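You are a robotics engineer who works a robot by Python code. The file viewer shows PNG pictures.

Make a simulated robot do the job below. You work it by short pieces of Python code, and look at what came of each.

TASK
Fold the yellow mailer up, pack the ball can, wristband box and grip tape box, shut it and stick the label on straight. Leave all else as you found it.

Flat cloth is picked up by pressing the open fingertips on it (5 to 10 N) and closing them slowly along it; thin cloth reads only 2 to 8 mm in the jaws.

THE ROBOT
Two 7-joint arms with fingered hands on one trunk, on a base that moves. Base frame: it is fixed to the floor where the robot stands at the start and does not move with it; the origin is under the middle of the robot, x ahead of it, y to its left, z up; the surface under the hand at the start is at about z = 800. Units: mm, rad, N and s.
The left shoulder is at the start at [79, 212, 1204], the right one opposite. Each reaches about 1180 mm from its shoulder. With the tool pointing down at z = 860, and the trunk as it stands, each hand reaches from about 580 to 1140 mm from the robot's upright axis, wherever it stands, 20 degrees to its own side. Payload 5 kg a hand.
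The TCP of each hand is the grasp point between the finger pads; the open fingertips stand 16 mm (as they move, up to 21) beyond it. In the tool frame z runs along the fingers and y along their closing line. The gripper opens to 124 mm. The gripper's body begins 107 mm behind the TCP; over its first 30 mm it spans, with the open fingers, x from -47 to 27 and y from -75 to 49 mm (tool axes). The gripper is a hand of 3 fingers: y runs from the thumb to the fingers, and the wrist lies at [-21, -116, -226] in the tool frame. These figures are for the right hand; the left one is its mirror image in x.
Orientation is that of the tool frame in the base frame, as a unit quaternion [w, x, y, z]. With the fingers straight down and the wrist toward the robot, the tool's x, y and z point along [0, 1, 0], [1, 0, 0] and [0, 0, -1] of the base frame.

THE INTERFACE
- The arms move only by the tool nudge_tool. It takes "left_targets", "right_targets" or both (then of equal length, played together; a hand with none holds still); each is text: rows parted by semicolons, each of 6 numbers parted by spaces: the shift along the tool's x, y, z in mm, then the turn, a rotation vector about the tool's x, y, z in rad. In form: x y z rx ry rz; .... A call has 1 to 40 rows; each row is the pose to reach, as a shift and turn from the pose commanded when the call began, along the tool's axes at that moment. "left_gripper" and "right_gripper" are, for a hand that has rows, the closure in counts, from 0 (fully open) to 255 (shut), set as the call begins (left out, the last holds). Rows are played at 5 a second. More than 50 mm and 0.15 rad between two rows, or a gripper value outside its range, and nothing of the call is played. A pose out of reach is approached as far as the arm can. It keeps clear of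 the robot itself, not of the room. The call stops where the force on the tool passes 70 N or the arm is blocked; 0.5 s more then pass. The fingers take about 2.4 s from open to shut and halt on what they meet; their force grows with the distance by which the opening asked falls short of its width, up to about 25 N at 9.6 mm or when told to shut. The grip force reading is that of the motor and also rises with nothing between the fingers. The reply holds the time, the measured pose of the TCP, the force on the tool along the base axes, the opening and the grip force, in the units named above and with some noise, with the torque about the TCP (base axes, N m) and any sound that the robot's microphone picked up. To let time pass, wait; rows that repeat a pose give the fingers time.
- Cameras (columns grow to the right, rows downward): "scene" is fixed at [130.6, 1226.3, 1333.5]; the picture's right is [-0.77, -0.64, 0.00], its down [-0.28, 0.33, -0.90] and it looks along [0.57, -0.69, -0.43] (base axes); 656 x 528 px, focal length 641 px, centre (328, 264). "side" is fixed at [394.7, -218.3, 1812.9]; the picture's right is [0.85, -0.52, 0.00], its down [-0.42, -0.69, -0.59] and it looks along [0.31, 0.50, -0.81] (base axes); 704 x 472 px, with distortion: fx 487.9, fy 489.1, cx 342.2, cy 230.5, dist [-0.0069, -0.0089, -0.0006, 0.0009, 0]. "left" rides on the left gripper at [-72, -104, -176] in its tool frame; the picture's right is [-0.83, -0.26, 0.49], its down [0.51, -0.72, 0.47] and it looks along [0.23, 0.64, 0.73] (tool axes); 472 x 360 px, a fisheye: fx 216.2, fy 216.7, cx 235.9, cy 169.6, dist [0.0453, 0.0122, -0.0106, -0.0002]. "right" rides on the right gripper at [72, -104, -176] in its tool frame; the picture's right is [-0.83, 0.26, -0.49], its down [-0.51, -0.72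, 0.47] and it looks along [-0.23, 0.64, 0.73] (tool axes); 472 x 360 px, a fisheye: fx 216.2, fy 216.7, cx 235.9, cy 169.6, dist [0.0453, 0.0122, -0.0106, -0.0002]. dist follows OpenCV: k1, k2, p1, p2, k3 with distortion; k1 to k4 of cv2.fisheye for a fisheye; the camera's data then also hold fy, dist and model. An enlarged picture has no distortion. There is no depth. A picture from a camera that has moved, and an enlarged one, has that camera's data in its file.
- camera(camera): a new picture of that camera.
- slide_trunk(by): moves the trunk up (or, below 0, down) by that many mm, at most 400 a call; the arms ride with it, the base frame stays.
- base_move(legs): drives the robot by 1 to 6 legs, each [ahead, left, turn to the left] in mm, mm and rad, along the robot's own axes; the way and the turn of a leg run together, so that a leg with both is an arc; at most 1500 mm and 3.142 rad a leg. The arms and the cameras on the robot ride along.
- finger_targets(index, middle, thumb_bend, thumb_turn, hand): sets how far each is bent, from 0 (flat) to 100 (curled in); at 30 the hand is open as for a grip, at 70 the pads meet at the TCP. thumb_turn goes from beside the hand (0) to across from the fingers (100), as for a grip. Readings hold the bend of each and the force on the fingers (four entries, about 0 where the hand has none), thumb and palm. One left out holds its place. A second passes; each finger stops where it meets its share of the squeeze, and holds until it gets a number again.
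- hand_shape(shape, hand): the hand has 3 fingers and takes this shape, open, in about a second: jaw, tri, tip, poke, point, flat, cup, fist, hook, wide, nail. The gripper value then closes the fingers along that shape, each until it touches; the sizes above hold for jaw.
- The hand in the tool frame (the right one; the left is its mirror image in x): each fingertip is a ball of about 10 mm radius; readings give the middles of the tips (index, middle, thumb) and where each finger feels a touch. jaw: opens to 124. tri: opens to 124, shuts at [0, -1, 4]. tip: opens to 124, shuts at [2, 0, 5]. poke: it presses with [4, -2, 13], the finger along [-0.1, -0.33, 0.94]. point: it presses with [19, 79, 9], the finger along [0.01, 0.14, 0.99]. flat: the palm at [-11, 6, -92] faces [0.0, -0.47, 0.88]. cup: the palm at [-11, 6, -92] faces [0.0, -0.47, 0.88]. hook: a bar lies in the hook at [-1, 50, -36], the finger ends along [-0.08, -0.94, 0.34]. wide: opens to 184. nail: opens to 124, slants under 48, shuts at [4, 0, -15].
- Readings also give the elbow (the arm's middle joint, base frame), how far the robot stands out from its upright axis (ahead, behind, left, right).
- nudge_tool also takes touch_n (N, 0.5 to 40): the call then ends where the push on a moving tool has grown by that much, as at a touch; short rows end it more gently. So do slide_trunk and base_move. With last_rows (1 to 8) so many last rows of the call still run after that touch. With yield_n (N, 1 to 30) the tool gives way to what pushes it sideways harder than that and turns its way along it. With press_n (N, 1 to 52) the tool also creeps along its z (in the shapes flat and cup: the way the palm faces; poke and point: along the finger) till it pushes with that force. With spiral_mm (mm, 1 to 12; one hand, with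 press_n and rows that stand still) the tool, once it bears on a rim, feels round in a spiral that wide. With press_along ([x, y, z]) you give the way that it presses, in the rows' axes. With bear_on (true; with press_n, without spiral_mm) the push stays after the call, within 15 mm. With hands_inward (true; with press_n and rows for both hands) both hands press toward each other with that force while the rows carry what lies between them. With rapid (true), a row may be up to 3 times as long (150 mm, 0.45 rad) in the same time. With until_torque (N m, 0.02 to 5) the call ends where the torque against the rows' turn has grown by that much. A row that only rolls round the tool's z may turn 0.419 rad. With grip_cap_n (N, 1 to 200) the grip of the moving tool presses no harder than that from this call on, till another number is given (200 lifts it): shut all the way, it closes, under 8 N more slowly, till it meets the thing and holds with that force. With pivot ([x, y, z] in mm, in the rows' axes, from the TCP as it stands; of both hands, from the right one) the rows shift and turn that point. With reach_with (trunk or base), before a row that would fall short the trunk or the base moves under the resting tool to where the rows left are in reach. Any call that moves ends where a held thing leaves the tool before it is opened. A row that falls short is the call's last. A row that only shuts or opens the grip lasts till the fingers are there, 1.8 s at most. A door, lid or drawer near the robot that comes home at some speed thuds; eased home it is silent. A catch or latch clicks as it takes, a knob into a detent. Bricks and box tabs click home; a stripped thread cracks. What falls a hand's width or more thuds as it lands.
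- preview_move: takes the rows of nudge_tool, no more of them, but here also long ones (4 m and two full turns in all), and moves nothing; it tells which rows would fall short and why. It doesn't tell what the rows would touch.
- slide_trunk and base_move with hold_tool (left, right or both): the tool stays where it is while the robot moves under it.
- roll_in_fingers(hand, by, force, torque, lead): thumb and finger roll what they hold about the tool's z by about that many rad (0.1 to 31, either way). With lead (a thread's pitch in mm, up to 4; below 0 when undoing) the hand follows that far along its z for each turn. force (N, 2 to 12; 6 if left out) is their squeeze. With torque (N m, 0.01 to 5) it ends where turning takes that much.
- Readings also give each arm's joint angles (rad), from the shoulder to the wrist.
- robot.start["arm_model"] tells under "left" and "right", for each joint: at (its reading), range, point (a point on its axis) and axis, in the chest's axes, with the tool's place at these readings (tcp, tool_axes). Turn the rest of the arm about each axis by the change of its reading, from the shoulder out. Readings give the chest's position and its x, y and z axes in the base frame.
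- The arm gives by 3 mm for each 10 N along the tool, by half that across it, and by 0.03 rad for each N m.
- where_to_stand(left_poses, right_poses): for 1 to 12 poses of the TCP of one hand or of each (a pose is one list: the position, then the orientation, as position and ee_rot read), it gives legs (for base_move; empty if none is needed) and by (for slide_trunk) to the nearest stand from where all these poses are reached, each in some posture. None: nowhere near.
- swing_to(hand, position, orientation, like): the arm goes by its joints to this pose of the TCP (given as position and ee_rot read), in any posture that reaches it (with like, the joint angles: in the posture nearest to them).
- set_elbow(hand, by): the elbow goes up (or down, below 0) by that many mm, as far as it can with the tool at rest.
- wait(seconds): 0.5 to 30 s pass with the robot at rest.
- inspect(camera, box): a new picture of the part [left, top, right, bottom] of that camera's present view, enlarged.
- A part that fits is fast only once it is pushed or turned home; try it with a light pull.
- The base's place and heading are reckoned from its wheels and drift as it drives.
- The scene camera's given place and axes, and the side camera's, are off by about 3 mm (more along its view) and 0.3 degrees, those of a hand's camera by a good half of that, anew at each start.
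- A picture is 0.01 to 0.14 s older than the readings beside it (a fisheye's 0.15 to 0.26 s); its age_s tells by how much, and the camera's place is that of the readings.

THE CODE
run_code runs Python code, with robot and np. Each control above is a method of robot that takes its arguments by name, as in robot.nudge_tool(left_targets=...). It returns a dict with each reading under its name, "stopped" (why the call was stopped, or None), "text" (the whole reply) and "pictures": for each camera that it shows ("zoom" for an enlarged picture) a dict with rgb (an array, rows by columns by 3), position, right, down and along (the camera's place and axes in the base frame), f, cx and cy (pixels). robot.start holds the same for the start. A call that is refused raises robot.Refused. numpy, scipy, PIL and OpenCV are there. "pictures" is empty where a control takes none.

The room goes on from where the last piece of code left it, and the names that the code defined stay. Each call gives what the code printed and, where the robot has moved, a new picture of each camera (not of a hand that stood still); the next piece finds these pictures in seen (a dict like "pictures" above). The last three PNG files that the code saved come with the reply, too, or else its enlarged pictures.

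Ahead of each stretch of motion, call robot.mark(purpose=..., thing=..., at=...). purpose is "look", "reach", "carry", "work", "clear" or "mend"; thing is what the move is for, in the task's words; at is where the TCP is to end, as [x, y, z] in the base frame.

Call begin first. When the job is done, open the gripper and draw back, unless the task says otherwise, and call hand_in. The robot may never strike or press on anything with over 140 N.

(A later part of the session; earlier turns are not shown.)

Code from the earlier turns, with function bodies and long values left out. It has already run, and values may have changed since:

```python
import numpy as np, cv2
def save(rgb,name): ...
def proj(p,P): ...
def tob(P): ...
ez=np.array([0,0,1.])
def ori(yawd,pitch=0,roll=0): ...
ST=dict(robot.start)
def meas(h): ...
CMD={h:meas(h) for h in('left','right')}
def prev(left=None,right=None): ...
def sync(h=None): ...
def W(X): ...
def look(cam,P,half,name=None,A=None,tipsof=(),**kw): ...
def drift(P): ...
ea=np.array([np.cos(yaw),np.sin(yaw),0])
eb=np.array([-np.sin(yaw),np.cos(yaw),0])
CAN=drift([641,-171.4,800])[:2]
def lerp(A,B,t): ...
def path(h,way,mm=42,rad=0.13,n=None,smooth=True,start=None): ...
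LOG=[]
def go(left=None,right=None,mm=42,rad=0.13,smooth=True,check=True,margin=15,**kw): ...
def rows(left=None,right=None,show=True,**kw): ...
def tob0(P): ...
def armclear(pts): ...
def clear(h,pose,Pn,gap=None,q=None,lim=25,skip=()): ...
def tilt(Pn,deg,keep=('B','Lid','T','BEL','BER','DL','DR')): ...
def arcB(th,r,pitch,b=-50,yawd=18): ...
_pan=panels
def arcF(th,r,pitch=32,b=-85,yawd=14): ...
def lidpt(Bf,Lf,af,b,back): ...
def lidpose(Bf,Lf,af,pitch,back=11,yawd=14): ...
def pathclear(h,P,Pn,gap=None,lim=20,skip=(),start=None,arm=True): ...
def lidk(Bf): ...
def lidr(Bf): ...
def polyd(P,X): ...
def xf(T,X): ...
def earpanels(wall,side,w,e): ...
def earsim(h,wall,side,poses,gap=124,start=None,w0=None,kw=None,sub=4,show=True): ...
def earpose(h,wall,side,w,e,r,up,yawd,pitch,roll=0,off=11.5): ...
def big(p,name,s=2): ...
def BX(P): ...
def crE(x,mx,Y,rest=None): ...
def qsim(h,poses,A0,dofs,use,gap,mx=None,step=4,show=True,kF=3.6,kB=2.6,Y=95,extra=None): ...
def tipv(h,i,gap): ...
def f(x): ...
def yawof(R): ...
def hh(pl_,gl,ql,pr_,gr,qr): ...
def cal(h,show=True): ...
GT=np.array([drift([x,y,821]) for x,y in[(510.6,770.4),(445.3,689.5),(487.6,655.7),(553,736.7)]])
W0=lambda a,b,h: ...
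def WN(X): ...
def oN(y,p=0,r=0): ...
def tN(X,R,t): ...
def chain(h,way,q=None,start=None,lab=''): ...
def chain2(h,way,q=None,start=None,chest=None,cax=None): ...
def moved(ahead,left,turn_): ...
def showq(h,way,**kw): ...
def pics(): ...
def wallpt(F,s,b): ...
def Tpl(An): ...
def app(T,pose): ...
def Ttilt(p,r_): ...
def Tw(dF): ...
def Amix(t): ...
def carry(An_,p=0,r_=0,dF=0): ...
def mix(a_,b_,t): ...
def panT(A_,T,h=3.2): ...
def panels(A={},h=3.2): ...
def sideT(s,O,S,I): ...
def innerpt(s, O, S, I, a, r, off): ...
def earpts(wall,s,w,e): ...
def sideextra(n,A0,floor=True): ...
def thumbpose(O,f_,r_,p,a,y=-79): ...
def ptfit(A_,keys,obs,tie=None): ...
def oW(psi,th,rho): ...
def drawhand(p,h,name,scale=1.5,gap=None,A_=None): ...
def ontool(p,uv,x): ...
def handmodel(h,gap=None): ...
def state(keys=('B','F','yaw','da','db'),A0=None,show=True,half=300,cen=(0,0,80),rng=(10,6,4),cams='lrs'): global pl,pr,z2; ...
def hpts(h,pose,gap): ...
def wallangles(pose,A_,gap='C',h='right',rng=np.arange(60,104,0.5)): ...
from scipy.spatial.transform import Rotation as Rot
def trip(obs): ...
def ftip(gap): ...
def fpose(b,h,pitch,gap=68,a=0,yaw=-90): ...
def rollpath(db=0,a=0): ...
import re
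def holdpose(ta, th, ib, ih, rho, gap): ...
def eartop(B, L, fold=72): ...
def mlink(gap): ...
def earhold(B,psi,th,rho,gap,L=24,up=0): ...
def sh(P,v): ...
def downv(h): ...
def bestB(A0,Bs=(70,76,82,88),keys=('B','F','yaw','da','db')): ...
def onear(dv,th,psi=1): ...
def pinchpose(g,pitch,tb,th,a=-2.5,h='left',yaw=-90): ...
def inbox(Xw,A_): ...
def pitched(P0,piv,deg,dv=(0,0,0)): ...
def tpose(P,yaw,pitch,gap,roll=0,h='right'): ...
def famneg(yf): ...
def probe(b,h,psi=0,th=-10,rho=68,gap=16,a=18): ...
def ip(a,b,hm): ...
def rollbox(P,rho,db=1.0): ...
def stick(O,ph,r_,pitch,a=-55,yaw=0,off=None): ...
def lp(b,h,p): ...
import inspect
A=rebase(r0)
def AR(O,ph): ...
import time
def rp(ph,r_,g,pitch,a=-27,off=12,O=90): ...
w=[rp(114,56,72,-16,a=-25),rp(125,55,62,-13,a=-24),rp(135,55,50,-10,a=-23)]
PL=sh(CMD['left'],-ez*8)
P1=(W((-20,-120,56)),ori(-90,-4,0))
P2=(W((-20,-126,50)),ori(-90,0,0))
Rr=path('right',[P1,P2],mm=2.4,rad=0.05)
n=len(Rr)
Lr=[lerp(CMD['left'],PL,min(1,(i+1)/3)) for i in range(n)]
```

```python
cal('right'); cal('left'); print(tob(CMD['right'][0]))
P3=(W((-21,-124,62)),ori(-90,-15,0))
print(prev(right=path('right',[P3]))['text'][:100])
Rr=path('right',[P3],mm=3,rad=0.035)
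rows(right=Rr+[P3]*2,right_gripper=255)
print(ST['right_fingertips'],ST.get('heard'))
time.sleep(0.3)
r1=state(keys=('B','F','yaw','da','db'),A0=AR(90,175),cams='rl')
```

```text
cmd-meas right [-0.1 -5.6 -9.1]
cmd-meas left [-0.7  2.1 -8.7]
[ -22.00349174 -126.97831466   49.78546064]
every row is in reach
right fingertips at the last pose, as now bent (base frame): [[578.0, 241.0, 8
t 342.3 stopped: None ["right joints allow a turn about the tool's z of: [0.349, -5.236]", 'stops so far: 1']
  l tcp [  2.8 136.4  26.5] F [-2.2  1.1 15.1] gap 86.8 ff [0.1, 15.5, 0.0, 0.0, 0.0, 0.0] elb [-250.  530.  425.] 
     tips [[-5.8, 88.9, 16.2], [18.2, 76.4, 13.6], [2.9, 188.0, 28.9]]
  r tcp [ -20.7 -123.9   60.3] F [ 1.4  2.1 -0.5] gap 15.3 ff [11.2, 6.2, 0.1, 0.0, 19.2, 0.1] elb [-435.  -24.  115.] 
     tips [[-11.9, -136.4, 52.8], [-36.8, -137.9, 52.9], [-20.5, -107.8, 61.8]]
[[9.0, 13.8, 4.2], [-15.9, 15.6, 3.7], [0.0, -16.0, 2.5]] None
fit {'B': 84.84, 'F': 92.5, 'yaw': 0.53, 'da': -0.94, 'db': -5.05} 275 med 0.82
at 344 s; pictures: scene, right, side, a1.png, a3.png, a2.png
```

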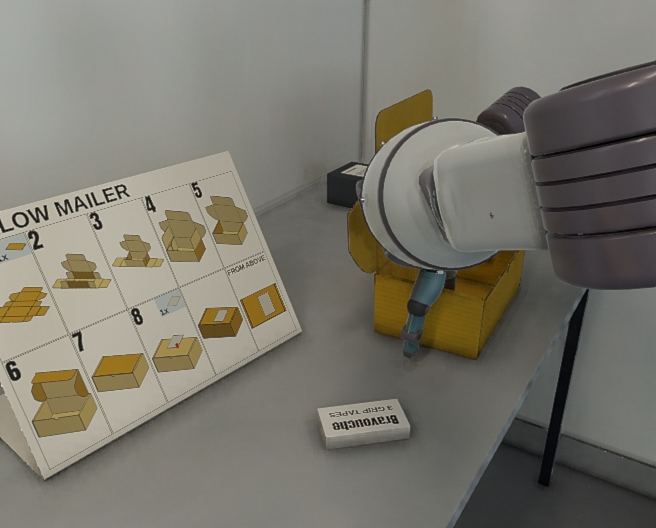

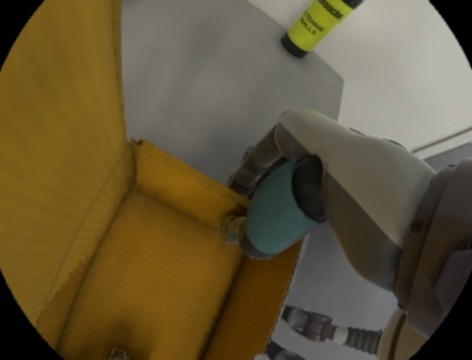

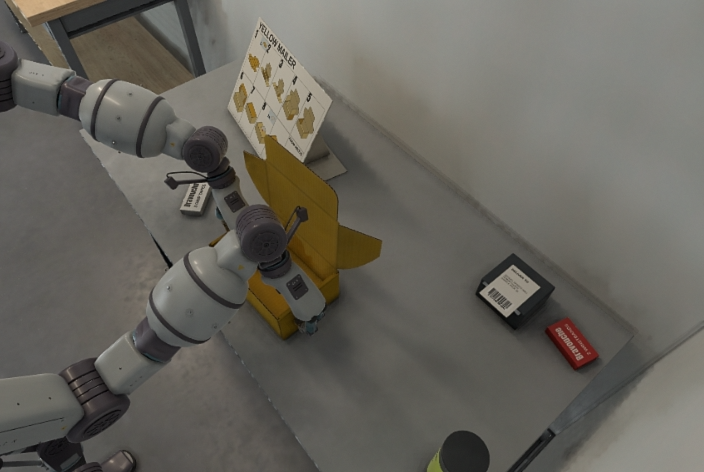

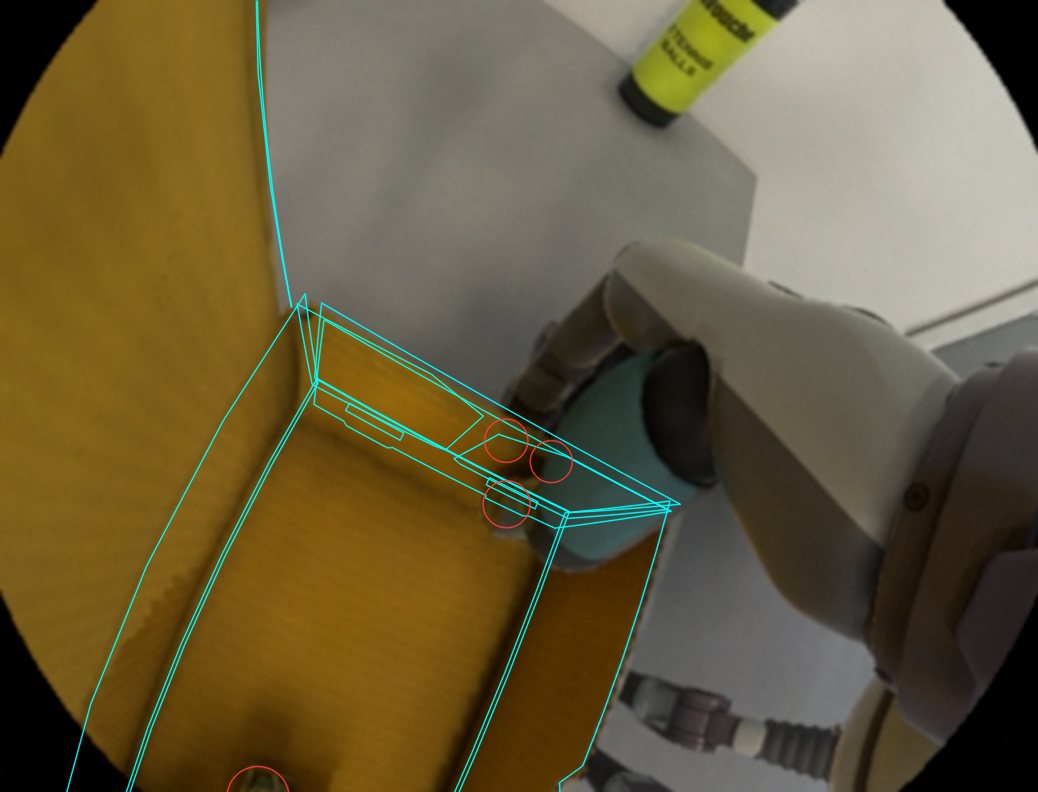

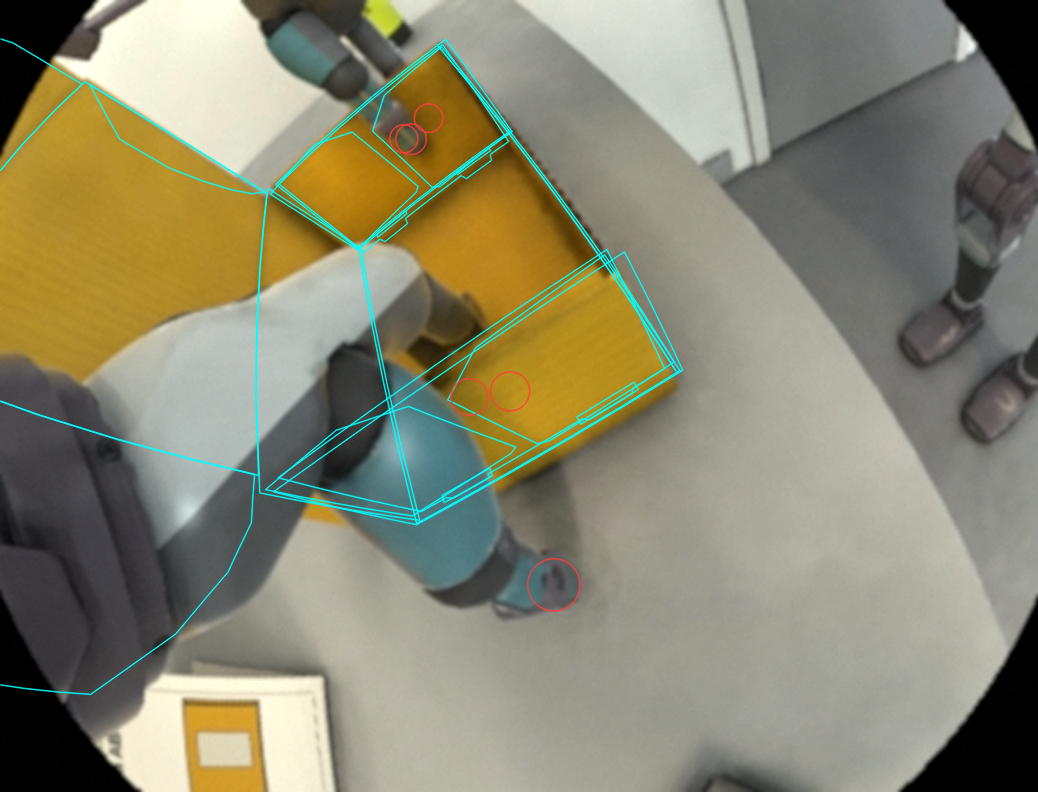

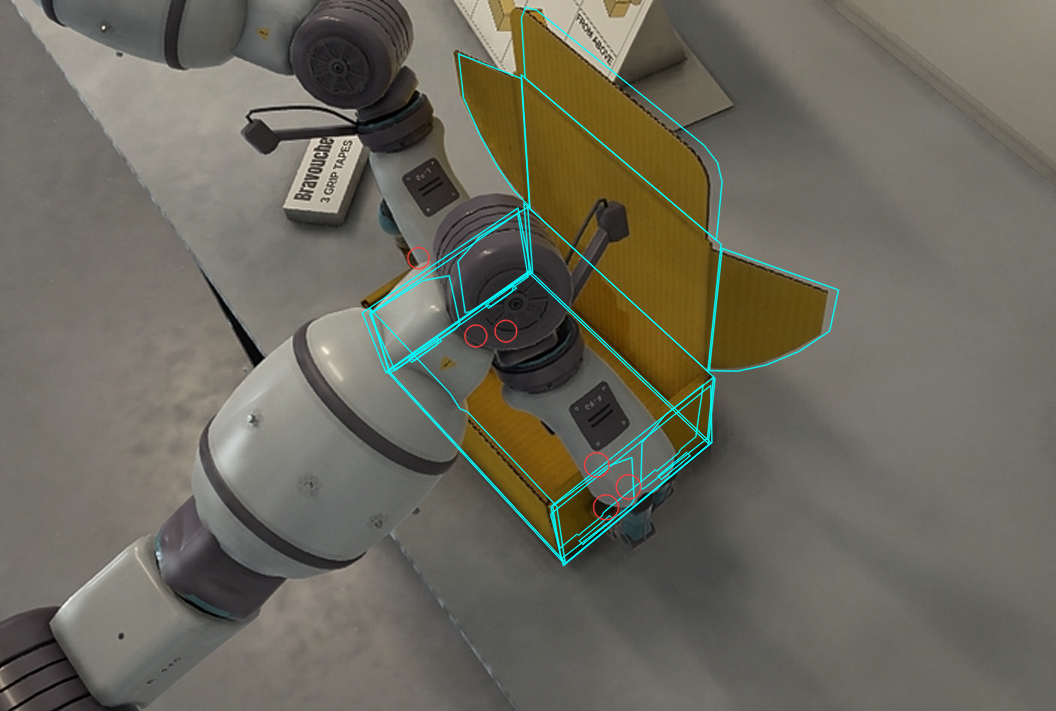

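```python
idx=[i for i,t in enumerate(LOG) if 'click' in t]; print(idx,len(LOG))
for t in LOG[idx[0]-4:idx[0]+1]:
    print([l for l in t.split('\n') if re.search('left_(finger_gap|force|position|fingertips|finger forces)|heard',l)][:8])
z=look('left',(0,-115,10),110); save(np.clip(z['rgb']*1.5,0,255).astype(np.uint8),'a1.png')
z=look('right',(20,-115,10),90); save(np.clip(z['rgb']*1.7,0,255).astype(np.uint8),'a2.png')
```

```text
[112] 127
['left_position: [531.4, 516.2, 851.6]', 'left_force: [-0.2, -1.6, 0.5]', 'left_finger_gap: 51.8', 'left_finger forces: [1.1, 0.6, 0.0, 0.0, 0.0, 0.0]', 'left_fingertips: [[-8.9, 44.0, 5.2], [16.4, 44.6, 5.3], [0.9, -25.9, 4.1]]']
['left_position: [530.1, 519.4, 850.7]', 'left_force: [-1.8, 2.7, 0.4]', 'left_finger_gap: 28.1', 'left_finger forces: [8.5, 2.7, 0.0, 0.0, 15.4, 0.1]', 'left_fingertips: [[-9.1, 33.9, 4.0], [14.8, 34.5, 4.6], [-1.0, -5.0, 2.0]]']
['left_position: [529.6, 525.4, 848.7]', 'left_force: [-0.8, 2.8, -0.5]', 'left_finger_gap: 17.0', 'left_finger forces: [12.8, 3.9, 0.0, 0.0, 18.8, 0.0]', 'left_fingertips: [[-9.8, 26.6, 4.5], [15.4, 27.9, 2.5], [0.2, 2.2, 0.8]]']
['left_position: [530.2, 524.7, 849.5]', 'left_force: [-0.6, -1.9, 8.2]', 'left_finger_gap: 16.1', 'left_finger forces: [14.1, 4.6, 0.1, 0.0, 16.3, 0.0]', 'left_fingertips: [[-8.0, 24.9, 3.4], [15.3, 25.9, 2.0], [-0.3, 1.2, 2.0]]']
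['left_position: [531.5, 523.2, 841.0]', 'left_force: [-0.5, 3.6, 20.8]', 'left_finger_gap: 16.2', 'left_finger forces: [15.8, 4.1, 0.0, 0.1, 22.9, 0.0]', 'left_fingertips: [[-8.2, 25.0, 2.7], [15.4, 24.7, 1.8], [-0.3, 1.2, 2.0]]', 'heard: click, click']
at 347 s; pictures: a1.png, a2.png
```

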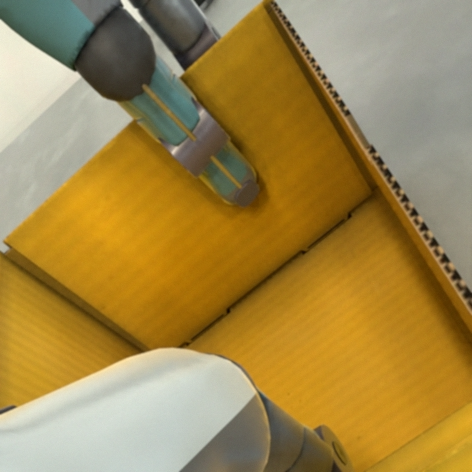

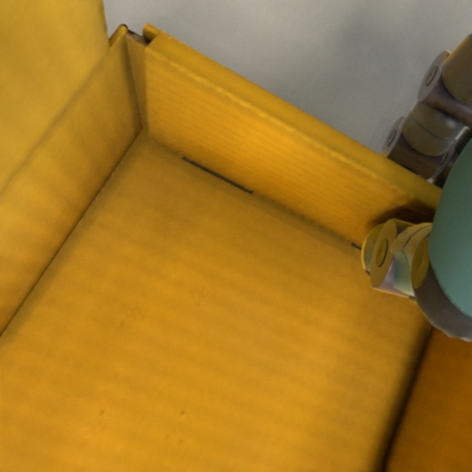

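```python
P4=(W((-21,-124,56)),ori(-90,0,0)); P5=(W((-21,-124,44)),ori(-90,7,0))
print(hh(CMD['left'],86,ST['left_joint angles'],P5,15,None), clear('right',P5,panels(AR(90,180)),15,lim=15))
robot.mark(purpose='work',thing='right side wall of the yellow mailer: press the tabs into their slots',at=[float(v) for v in P5[0]])
r_=go(right=[P4,P5],mm=3,rad=0.045,right_gripper=255)
print(ST['right_fingertips'],r_.get('heard'))
time.sleep(0.3)
z=look('left',(0,-115,10),110); save(np.clip(z['rgb']*1.5,0,255).astype(np.uint8),'a1.png')
z=look('right',(20,-115,10),90); save(np.clip(z['rgb']*1.7,0,255).astype(np.uint8),'a2.png')
```

```text
(86, 'palmA', 'flange') {'FER:thumb': 5, 'FER:middle': 7, 'FER:index': 7, 'BER:index': 14, 'OR:thumb': 8, 'OR:middle': 3, 'OR:index': 3, 'IR:thumb': 3, 'IR:middle': 8, 'IR:index': 8}
t 349.8 stopped: None ["right joints allow a turn about the tool's z of: [0.698, -5.585]", 'heard: click, click', 'stops so far: 1']
  l tcp [  0.7 136.5  25.2] F [ 0.5  2.7 16.6] gap 88.2 ff [0.1, 16.7, 0.0, 0.0, 0.0, 0.0] elb [-253.  535.  425.] 
     tips [[-7.6, 89.0, 14.8], [16.6, 74.7, 13.2], [0.5, 188.1, 27.6]]
  r tcp [ -20.1 -123.1   55.6] F [-0.2 -0.1 25.3] gap 12.1 ff [16.7, 9.2, 0.1, 0.1, 26.4, 0.1] elb [-443.  -61.  106.] 
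     tips [[-11.2, -137.5, 53.5], [-36.1, -138.9, 54.1], [-19.7, -115.0, 53.3]]
[[9.0, 13.8, 4.2], [-15.9, 15.6, 3.7], [0.3, -8.4, 1.1]] click, click
at 351 s; pictures: scene, right, side, a1.png, a2.png
```

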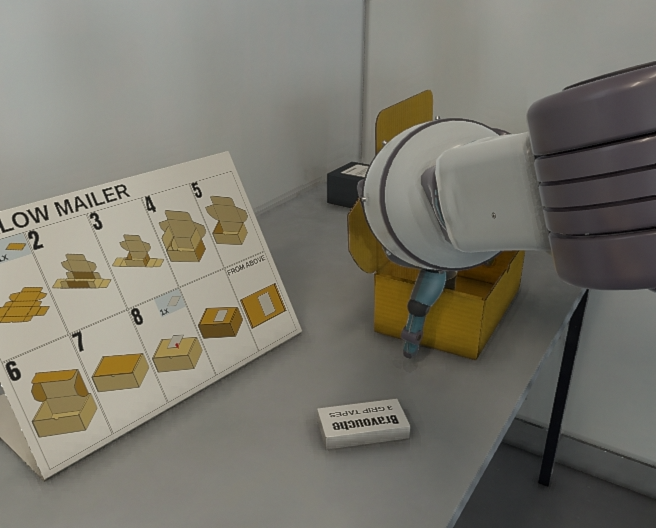

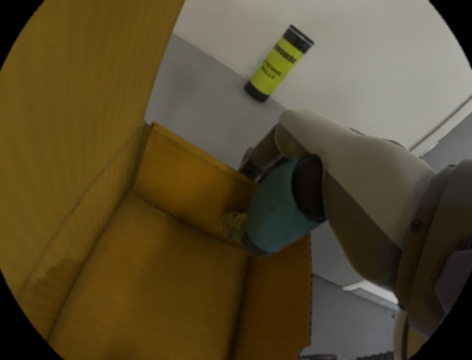

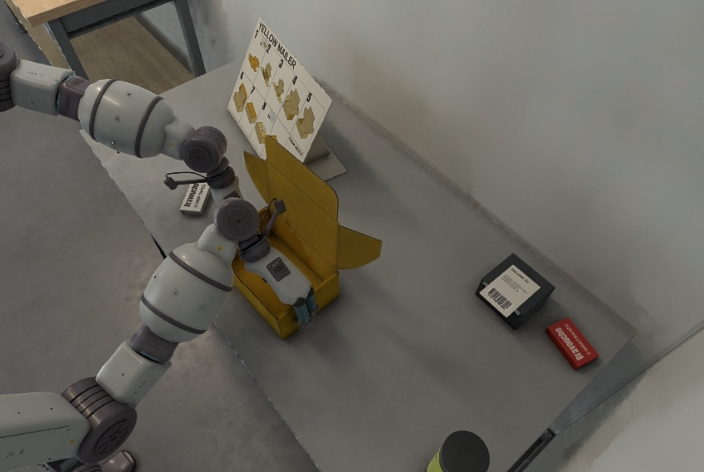

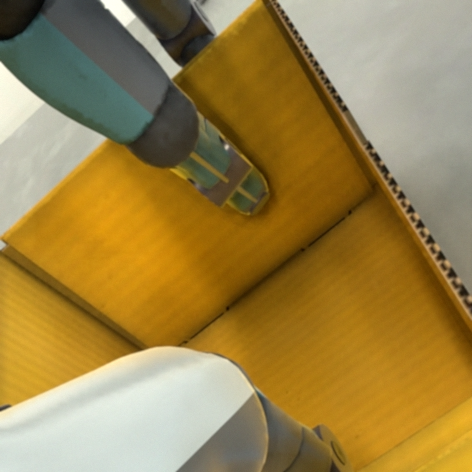

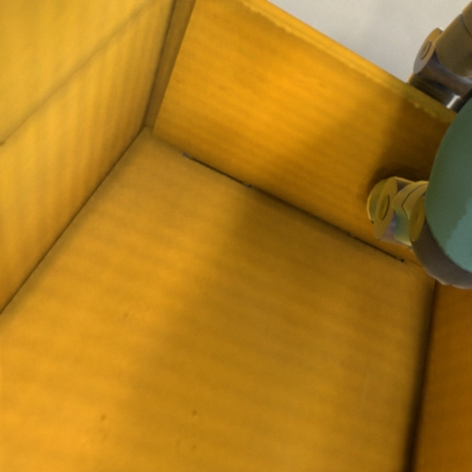

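```python
A={**A,'OR':90,'SR':90,'IR':90,'BER':90,'FER':90}
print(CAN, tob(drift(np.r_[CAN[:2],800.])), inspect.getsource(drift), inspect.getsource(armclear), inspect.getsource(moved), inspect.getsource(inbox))
print('chest',tob(ST['chest position']), ST['chest axes'])
print({k:v for k,v in ST.items() if 'base' in k})
P=panels({**A,'B':90,'Lid':0,'DL':0})
print(P['DL'].round(0), [k for k in P]); print(P['T'].round(0) if 'T' in P else None)
c=tob(drift(np.r_[CAN[:2],800.]))
zc=look('right',(c[0],c[1],100),140); 
def cyl(p,c,R,H,name,scale=1.5):
    im=np.clip(np.asarray(p['rgb'])*1.2,0,255).astype(np.uint8); im=cv2.resize(im,None,fx=scale,fy=scale,interpolation=cv2.INTER_CUBIC)
    t=np.linspace(0,2*np.pi,40)
    for h in(0,H):
        X=np.c_[c[0]+R*np.cos(t),c[1]+R*np.sin(t),np.full(40,h)]; uv=(proj(p,W(X))+.5)*scale-.5
        cv2.polylines(im,[np.round(uv*8).astype(np.int32)],False,(255,0,255),1,cv2.LINE_AA,3)
    save(im,name)
cyl(zc,c,37,203,'a1.png')
zs=look('side',(c[0],c[1],170),90); cyl(zs,c,37,203,'a2.png')
```

```text
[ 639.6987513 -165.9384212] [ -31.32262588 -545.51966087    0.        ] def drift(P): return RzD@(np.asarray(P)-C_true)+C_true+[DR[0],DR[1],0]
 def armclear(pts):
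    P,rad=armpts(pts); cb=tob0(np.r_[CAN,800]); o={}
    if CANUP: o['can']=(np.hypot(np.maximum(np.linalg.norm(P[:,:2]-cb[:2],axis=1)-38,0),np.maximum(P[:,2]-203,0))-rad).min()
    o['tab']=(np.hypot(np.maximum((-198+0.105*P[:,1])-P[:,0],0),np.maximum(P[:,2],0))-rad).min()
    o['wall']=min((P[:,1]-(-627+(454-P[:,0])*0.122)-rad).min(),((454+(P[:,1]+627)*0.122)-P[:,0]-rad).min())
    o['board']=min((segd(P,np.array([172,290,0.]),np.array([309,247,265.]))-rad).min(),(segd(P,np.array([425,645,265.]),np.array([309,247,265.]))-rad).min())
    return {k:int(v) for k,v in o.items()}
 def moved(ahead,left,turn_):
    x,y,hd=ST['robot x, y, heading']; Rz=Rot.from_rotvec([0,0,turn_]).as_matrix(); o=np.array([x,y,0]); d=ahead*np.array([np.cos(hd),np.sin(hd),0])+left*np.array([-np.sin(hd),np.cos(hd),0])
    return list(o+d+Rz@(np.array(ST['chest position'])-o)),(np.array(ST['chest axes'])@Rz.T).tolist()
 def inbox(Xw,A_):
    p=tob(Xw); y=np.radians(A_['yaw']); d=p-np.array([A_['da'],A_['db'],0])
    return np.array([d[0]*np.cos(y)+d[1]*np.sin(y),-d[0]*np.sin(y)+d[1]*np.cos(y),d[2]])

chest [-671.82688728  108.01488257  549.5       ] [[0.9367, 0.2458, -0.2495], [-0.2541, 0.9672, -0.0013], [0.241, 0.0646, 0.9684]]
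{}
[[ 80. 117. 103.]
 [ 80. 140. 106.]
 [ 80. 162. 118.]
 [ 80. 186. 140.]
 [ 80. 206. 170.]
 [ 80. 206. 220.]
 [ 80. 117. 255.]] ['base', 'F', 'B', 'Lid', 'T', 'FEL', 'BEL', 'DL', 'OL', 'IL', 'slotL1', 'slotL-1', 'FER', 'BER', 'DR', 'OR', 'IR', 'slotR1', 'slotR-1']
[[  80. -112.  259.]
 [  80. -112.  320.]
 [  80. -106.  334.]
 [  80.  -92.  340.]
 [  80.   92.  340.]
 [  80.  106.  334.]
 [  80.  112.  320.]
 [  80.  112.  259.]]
at 355 s; pictures: a1.png, a2.png
```

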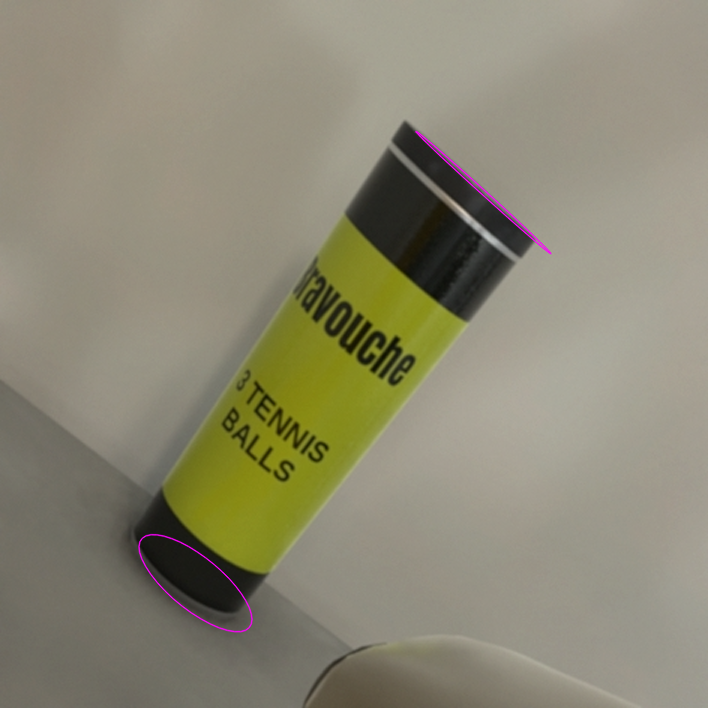

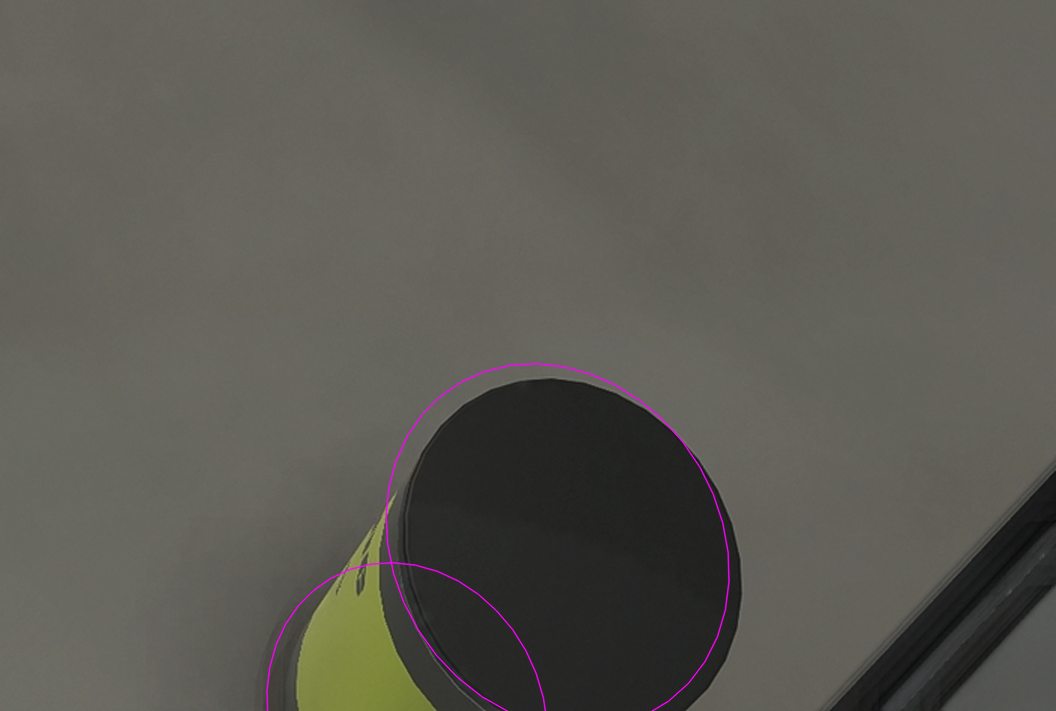

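```python
def oH(psi,th=0):
    z=np.cos(np.radians(psi))*ea+np.sin(np.radians(psi))*eb; R=np.array([ez,np.cross(z,ez),z]).T
    return R@Rot.from_rotvec([0,-np.radians(th),0]).as_matrix()
def pq(P): 
    q=Rot.from_matrix(P[1]).as_quat(); return [float(v) for v in P[0]]+[float(q[3]),float(q[0]),float(q[1]),float(q[2])]
x,y,hd=ST['robot x, y, heading']; print('base in box frame',tob([x,y,800]).round(0), np.degrees(hd-np.arctan2(ea[1],ea[0])), W((0,0,0)))
print([k for k in ST]); print(ST.get('robot stands out'))
RED=np.array([(1017,-52),(1006,-150),(1061,-157),(1074,-59)],float)
REDb=np.array([tob(drift(np.r_[p,824.])) for p in RED]); print(REDb.round(0))
GTb=np.array([tob(drift(np.r_[p[:2],821.])) for p in GT]); print(GTb.round(0))
LB=np.array([(1029.9,92),(1040.6,16.5),(927.8,1.4),(918.4,76.8)]); LBb=np.array([tob(drift(np.r_[p,875.])) for p in LB]); print(LBb.round(0))
rc=REDb.mean(0); d=REDb[1]-REDb[0]+REDb[2]-REDb[3]; yr=np.degrees(np.arctan2(d[1],d[0])); print(rc,yr)
Pr=(W((rc[0],rc[1],18)),ori(yr,0,0)); Pb=(W((-42,0,22)),ori(-90,0,0))
for ps in ([Pr],[Pr,Pb]):
    t=robot.where_to_stand(right_poses=[pq(p) for p in ps]); print(t['text'][:300])
cc=np.array([-24,-552.])
for psi in(-5,-15,-25,-35):
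    R=oH(psi); G=(W((cc[0],cc[1],110)),R); pre=(G[0]-R[:,2]*90+ez*10,R)
    way=[(W((-21,-124,170)),ori(-90,0,0)),lerp((W((-60,-330,190)),ori(-90,0,0)),(W((-60,-330,190)),R),0.6),pre,G]
    print(psi,chain2('right',way)); print(prev(right=path('right',way))['text'][:120])
```

```text
base in box frame [-681.  108.    0.] 3.6016194526095457 [562.79583351 380.6849504  800.        ]
['stopped', 'text', 'clock', 'left_position', 'left_ee_rot', 'left_force', 'left_ft_torque', 'left_finger_gap', 'left_gripper_force', 'left_shape', 'left_bend', 'left_finger forces', 'left_fingertips', 'left_joint angles', 'left_elbow', 'right_position', 'right_ee_rot', 'right_force', 'right_ft_torque', 'right_finger_gap', 'right_gripper_force', 'right_shape', 'right_bend', 'right_finger forces', 'right_fingertips', 'right_joint angles', 'right_elbow', 'trunk travel left (down, up)', 'robot x, y, heading', 'stands out', 'chest position', 'chest axes', 'pictures', 'arm_model', "left joints allow a turn about the tool's z of", "right joints allow a turn about the tool's z of", 'the right forearm leant on something, up to 33 N', 'stops so far', 'stopped in row 7 (right hand)', 'the right forearm leant on something, up to 10 N', 'left_still pressing with', 'left_touch', 'stopped in row 1 (left hand)', 'right_touch', 'stopped in row 16 (right hand)', 'left_mean force', 'right_mean force', 'stopped in row 4 (right hand)', 'stopped in row 6 (right hand)', 'stopped in row 8 (right hand)', 'stopped in row 3 (right hand)', 'right_still pressing with', 'stopped in row 2 (right hand)', 'heard']
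None
[[ 361. -507.   24.]
 [ 331. -601.   24.]
 [ 384. -618.   24.]
 [ 415. -524.   24.]]
[[ 21. 404.  21.]
 [-59. 337.  21.]
 [-24. 296.  21.]
 [ 56. 363.  21.]]
[[ 401. -368.   75.]
 [ 397. -444.   75.]
 [ 284. -437.   75.]
 [ 289. -361.   75.]]
[ 372.81886241 -562.41272178   24.        ] -108.11105740682979
legs: [[300.0, -150.0, 0.0]]
by: -100.0
legs: [[300.0, -150.0, 0.0]]
by: -100.0
-5 (array([ 0.32730167,  0.01376663,  0.76424909,  1.62917955, -0.24522791,
       -0.12568581,  1.77299911]), '(-408,46,151|w475 c447 t143 e2 j4 1.8) (-587,-34,72|w388 c292 t202 e0 j4 2.2) (-666,-124,66|w174 c197 t98 e0 j4 1.8) (-576,-130,70|w172 c112 t45 e0 j4 1.6)')
every row is in reach
right fingertips at the last pose, as now bent (base frame): [[650.0, -179.0, 924.0], [650.0, -180
-15 (array([ 0.47835182, -0.13824544,  0.90166496,  1.62642647, -0.88544346,
       -0.10904831,  2.190945  ]), '(-408,46,151|w475 c447 t143 e2 j4 1.8) (-585,-33,73|w408 c302 t201 e0 j4 2.2) (-611,-45,69|w220 c197 t85 e0 j4 1.8) (-513,-56,84|w202 c113 t34 e0 j4 1.6)')
every row is in reach
right fingertips at the last pose, as now bent (base frame): [[647.0, -180.0, 924.0], [647.0, -181
-25 (array([ 0.38088804, -0.02296802,  0.64648148,  1.59594244, -1.45502911,
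       -0.50349652,  2.90175189]), '(-408,46,151|w475 c447 t143 e2 j4 1.8) (-579,-34,73|w427 c311 t196 e0 j4 2.2) (-624,-62,66|w262 c198 t69 e0 j4 1.8) (-549,-107,73|w229 c114 t30 e0 j4 1.6)')
every row is in reach
right fingertips at the last pose, as now bent (base frame): [[645.0, -180.0, 924.0], [645.0, -181
-35 (array([ 0.37023814,  0.07892275,  0.46571378,  1.53837577, -1.45653045,
       -0.85309663,  2.97197   ]), '(-408,46,151|w475 c447 t143 e2 j4 1.8) (-568,-36,74|w444 c319 t185 e0 j4 2.1) (-625,-110,65|w298 c198 t47 e0 j4 1.8) (-548,-151,76|w251 c115 t28 e7 j4 1.5)')
every row is in reach
right fingertips at the last pose, as now bent (base frame): [[642.0, -180.0, 924.0], [642.0, -181
at 358 s; pictures: scene, side
```

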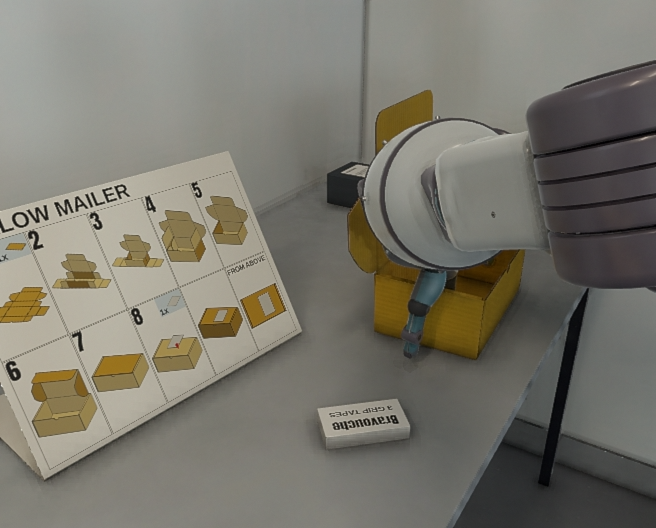

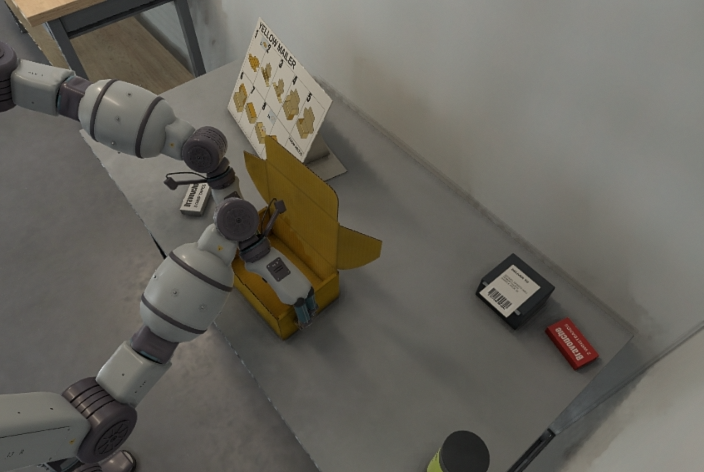

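```python
print(np.round(ST['left_joint angles'],2), np.round(ST['right_joint angles'],2), ST['stands out'], ST['trunk travel left (down, up)'])
print([j['range'] for j in robot.start['arm_model']['left']['joints']] if 'joints' in robot.start['arm_model']['left'] else robot.start['arm_model']['left'])
gc=GTb.mean(0); d=GTb[0]-GTb[1]+GTb[3]-GTb[2]; yg=np.degrees(np.arctan2(d[1],d[0])); print(gc,yg)
up=(W((0,140,160)),ori(-90,-5,0))
for y0,y1 in((yg,90),(yg-180,-90)):
    way=[up,(W((-30,260,170)),ori((y0-90)/2,0,0)),(W((gc[0],gc[1],110)),ori(y0,0,0)),(W((gc[0],gc[1],17)),ori(y0,0,0)),(W((gc[0],gc[1],150)),ori(y0,0,0)),(W((-42,0,160)),ori(y1,0,0)),(W((-42,0,45)),ori(y1,0,0))]
    print(y0,chain2('left',way)); print(prev(left=path('left',way,mm=120,rad=0.3,smooth=False))['text'][:400])
```

```text
[ 1.56  0.48 -1.78  1.42 -1.36  0.81  2.28] [ 0.6  -0.05 -0.13  1.66 -0.88 -2.02  1.39] [774.0, 260.0, 492.0, 329.0] [-529.0, 35.0]
{'at': [0.52011, 1.00758, 0.33371, 2.10853, 0.99397, -1.49191, 0.28815], 'range': [[-1.15192, 2.96706], [-0.40143, 2.56563], [-2.56563, 2.56563], [0.03491, 2.51327], [-2.86234, 2.86234], [-2.00713, 2.00713], [-3.00197, 3.00197]], 'point': [[20.0, 127.9, 0.0], [20.0, 211.7, 0.0], [58.1, 333.1, -66.5], [171.4, 622.5, -196.1], [255.8, 611.8, -77.7], [390.9, 526.9, 176.7], [441.4, 526.9, 154.9]], 'axis': [[0.0, -1.0, 0.0], [0.8678, 0.0, 0.497], [-0.2653, -0.8456, 0.4632], [0.6812, -0.5044, -0.5306], [-0.4501, 0.2829, -0.847], [-0.1124, -0.9589, -0.2606], [-0.9186, 0.0003, 0.3952]], 'slides': [False, False, False, False, False, False, False], 'tcp': [603.3, 505.5, 38.2], 'tool_axes': [[0.0001, 1.0, -0.0004], [0.8685, 0.0001, 0.4958], [0.4958, -0.0004, -0.8685]]}
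[ -1.48123341 349.76466969  21.        ] 40.064450380349946
40.064450380349946 (array([-1.12192   , -0.37143   , -0.86341605,  2.48327   , -2.83234   ,
        0.76216371,  2.97197   ]), '(-257,566,489|w502 c675 t201 e0 j4 1.6) (-456,473,140|w521 c710 t228 e57 j4 2.0) (-540,178,103|w646 c740 t212 e380 j4 2.2) (-560,159,104|w695 c736 t202 e335 j4 2.1) (-516,158,117|w693 c734 t214 e394 j4 2.2) (-1061,100,387|w619 c670 t272 e795 j4 2.5) (-1075,95,436|w576 c719 t505 e787 j4 2.5)')
left hand would fall short: row 6, 7, 8, 9, 10, 11, 12, 13, 14, 15 (row 6: joint 5, 7 at its end (1 is at the shoulder); short by 12.0 mm and 0.157 rad; another posture of the arm reaches the last pose; with reach_with the robot looks for a place from which the rows are in reach)
left fingertips at the last pose, as now bent (base frame): [[521.0, 421.0, 838.0], [494.0, 430.0, 840.0], [532.0, 322.
-139.93554961965006 (array([ 1.56891826,  0.3471025 , -1.79844496,  1.47499241, -1.37566711,
        0.68772582,  2.45394712]), '(-257,566,489|w502 c675 t201 e0 j4 1.6) (-303,627,473|w494 c724 t307 e0 j4 1.5) (-283,595,450|w434 c826 t249 e0 j4 1.2) (-278,568,404|w434 c863 t156 e0 j4 1.1) (-285,603,468|w434 c864 t189 e0 j4 1.2) (-222,496,486|w443 c569 t290 e0 j4 1.6) (-229,477,420|w536 c554 t184 e0 j4 1.5)')
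left hand would fall short: row 8, 9, 10 (row 8: the arm would meet the other arm; short by 23.0 mm and 0.052 rad; the last pose is in reach with the trunk moved by -100.0 mm; with reach_with the robot looks for a place from which the rows are in reach)
left fingertips at the last pose, as now bent (base frame): [[523.0, 322.0, 835.0], [550.0, 313.0, 835.0], [512.0, 422.0, 839.0]]
at 361 s; pictures: scene, side
```

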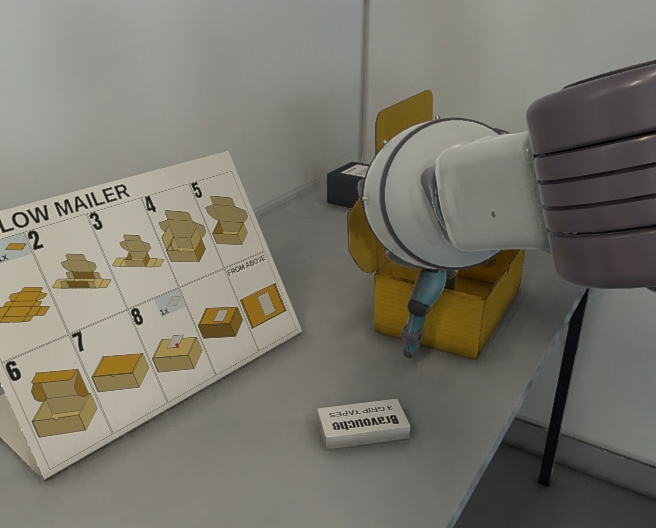

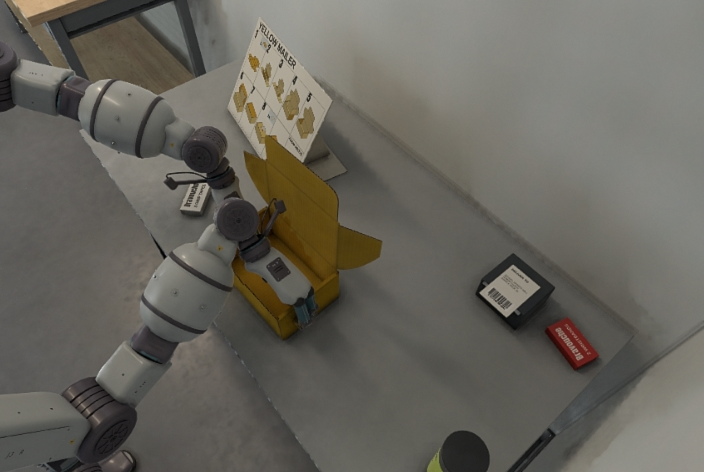

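```python
def gw(gap): return int(round(255*(1-gap/184)))
cal('left',False); cal('right',False)
psi=-8; RH=oH(psi); G=(W((cc[0],cc[1],112)),RH); pre=(G[0]-RH[:,2]*95+ez*12,RH)
mL=meas('left'); mR=meas('right')
L1=sh(mL,ez*14); R1=(mR[0]+ez*1,mR[1])
wayR=[(W((-24,-124,140)),ori(-90,2,0)),lerp((W((-70,-300,185)),ori(-90,0,0)),(W((-70,-300,185)),RH),0.5),pre]
wayL=[(W((0,140,140)),ori(-90,-6,0)),(W((-2,260,150)),ori(-115,0,0)),(W((gc[0],gc[1],95)),ori(yg-180,0,0))]
Pn=panels(A)
print(pathclear('right',path('right',wayR,start=R1),Pn,115,start=R1,lim=12)); print(pathclear('left',path('left',wayL,start=L1),Pn,130,start=L1,lim=12))
print(chain2('right',wayR),chain2('left',wayL))
print(prev(left=path('left',wayL,n=16),right=path('right',wayR,n=16))['text'][:200])
```

```text
Traceback (most recent call last):
  File "code108", line 14, in panels
    return _pan0(A,h)
  File "code48", line 4, in panels
    P=_pan({**A,'B':A.get('B',0.),'yaw':0.,'da':0.,'db':0.},h)
  File "code17", line 13, in panels
    TL=TB@rotabout([181,0,hm],[0,-1,0],g('Lid')); add('Lid',TL,[(181,-LB),(339,-LB),(339,LB),(181,LB)])
                                                  ~~~^^^^^^^^^^^^^^^^^^^^^^^^^^^^^^^^^^^^^^^^^^^^^^^^^^
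  File "code17", line 9, in add
    def add(n,T,pts): X=np.array([[a,b,h,1] for a,b in pts]); P[n]=(X@T.T)[:,:3]
                        ~~~~~~~~^^^^^^^^^^^^^^^^^^^^^^^^^^^^
ValueError: setting an array element with a sequence. The requested array has an inhomogeneous shape after 2 dimensions. The detected shape was (4, 4) + inhomogeneous part.
at 363 s; pictures: scene, side
```

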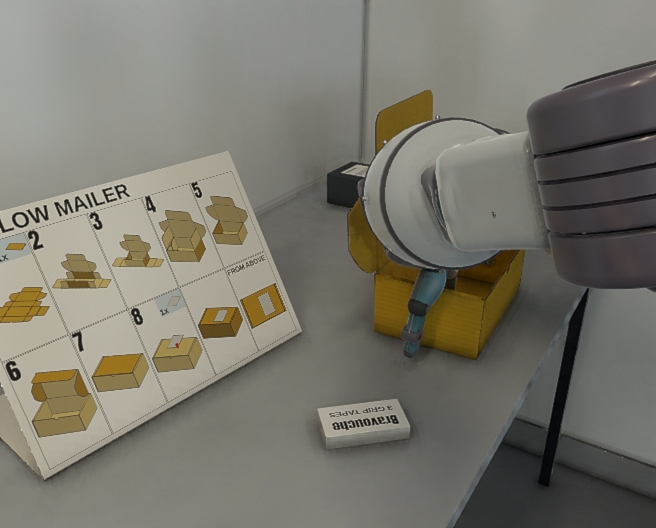

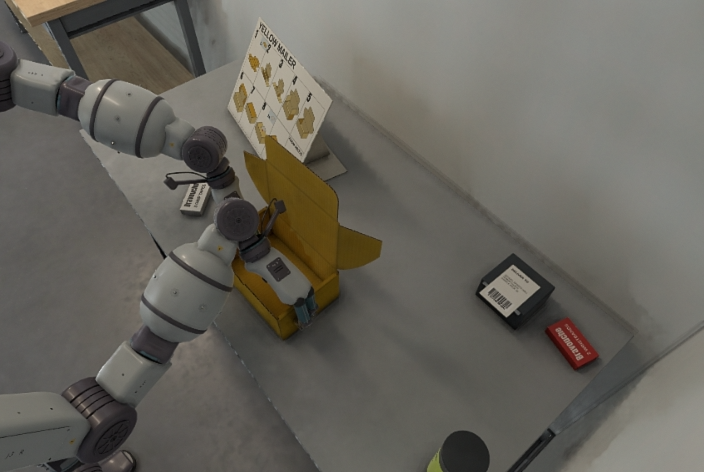

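```python
LABC=LB.copy(); LB=117
import types
used=set()
def names(co):
    s=set(co.co_names)
    for c_ in co.co_consts:
        if isinstance(c_,types.CodeType): s|=names(c_)
    return s
for k_,v_ in list(globals().items()):
    if isinstance(v_,types.FunctionType) and v_.__globals__ is globals(): used|=names(v_.__code__)
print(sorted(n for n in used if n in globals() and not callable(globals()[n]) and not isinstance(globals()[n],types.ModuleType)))
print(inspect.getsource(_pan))
Pn=panels(A)
print(pathclear('right',path('right',wayR,start=R1),Pn,115,start=R1,lim=12)); print(pathclear('left',path('left',wayL,start=L1),Pn,130,start=L1,lim=12))
print(chain2('right',wayR),chain2('left',wayL))
print(prev(left=path('left',wayL,n=16),right=path('right',wayR,n=16))['text'][:200])
```

```text
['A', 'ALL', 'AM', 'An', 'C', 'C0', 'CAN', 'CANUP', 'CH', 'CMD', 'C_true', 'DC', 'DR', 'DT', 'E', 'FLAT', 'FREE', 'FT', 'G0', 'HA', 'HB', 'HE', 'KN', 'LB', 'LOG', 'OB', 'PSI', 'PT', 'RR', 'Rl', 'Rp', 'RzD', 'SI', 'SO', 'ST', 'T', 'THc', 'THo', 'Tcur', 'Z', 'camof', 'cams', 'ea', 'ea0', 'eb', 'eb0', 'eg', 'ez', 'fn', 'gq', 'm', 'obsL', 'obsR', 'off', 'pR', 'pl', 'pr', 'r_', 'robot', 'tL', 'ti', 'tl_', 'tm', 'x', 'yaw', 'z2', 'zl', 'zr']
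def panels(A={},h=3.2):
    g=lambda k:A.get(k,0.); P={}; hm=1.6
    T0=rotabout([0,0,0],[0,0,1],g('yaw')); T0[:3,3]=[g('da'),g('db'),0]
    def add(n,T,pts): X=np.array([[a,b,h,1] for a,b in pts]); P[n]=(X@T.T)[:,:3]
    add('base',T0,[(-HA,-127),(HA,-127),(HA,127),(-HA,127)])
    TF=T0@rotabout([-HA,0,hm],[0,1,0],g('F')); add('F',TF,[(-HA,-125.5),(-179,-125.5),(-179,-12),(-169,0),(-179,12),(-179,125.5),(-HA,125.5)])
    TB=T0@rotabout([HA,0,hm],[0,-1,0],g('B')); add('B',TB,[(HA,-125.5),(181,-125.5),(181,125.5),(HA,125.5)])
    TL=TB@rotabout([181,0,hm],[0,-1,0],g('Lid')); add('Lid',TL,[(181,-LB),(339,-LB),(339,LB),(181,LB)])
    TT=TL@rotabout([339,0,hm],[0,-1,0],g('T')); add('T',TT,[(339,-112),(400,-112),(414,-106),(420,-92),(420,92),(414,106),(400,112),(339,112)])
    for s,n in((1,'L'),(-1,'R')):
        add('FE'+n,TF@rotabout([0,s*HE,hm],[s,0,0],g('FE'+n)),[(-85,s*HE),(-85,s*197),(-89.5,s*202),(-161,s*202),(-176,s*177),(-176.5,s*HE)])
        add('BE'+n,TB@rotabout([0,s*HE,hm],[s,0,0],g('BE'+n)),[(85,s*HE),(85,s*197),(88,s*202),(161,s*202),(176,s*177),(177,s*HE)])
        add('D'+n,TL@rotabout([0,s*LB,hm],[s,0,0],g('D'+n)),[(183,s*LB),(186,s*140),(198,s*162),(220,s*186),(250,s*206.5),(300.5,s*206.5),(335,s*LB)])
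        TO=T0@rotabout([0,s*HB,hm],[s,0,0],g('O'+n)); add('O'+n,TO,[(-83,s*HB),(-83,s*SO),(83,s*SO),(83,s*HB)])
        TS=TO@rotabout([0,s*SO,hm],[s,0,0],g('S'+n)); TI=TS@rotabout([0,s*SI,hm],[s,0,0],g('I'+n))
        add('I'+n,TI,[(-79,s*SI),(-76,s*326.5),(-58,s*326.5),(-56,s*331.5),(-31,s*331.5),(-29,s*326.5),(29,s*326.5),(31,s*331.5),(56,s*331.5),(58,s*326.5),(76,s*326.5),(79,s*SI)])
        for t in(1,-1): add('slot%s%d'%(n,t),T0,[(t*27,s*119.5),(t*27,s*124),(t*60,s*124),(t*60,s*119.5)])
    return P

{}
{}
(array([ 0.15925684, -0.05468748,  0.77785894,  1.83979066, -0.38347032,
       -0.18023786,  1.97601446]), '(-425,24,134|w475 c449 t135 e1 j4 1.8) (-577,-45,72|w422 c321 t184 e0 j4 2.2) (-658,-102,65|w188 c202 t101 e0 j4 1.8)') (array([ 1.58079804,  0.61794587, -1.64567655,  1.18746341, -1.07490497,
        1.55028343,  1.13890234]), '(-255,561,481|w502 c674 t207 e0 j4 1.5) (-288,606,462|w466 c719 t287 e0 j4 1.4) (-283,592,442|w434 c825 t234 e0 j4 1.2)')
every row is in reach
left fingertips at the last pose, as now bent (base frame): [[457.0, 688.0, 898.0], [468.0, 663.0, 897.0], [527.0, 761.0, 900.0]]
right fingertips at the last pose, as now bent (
at 365 s; pictures: scene, side
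```

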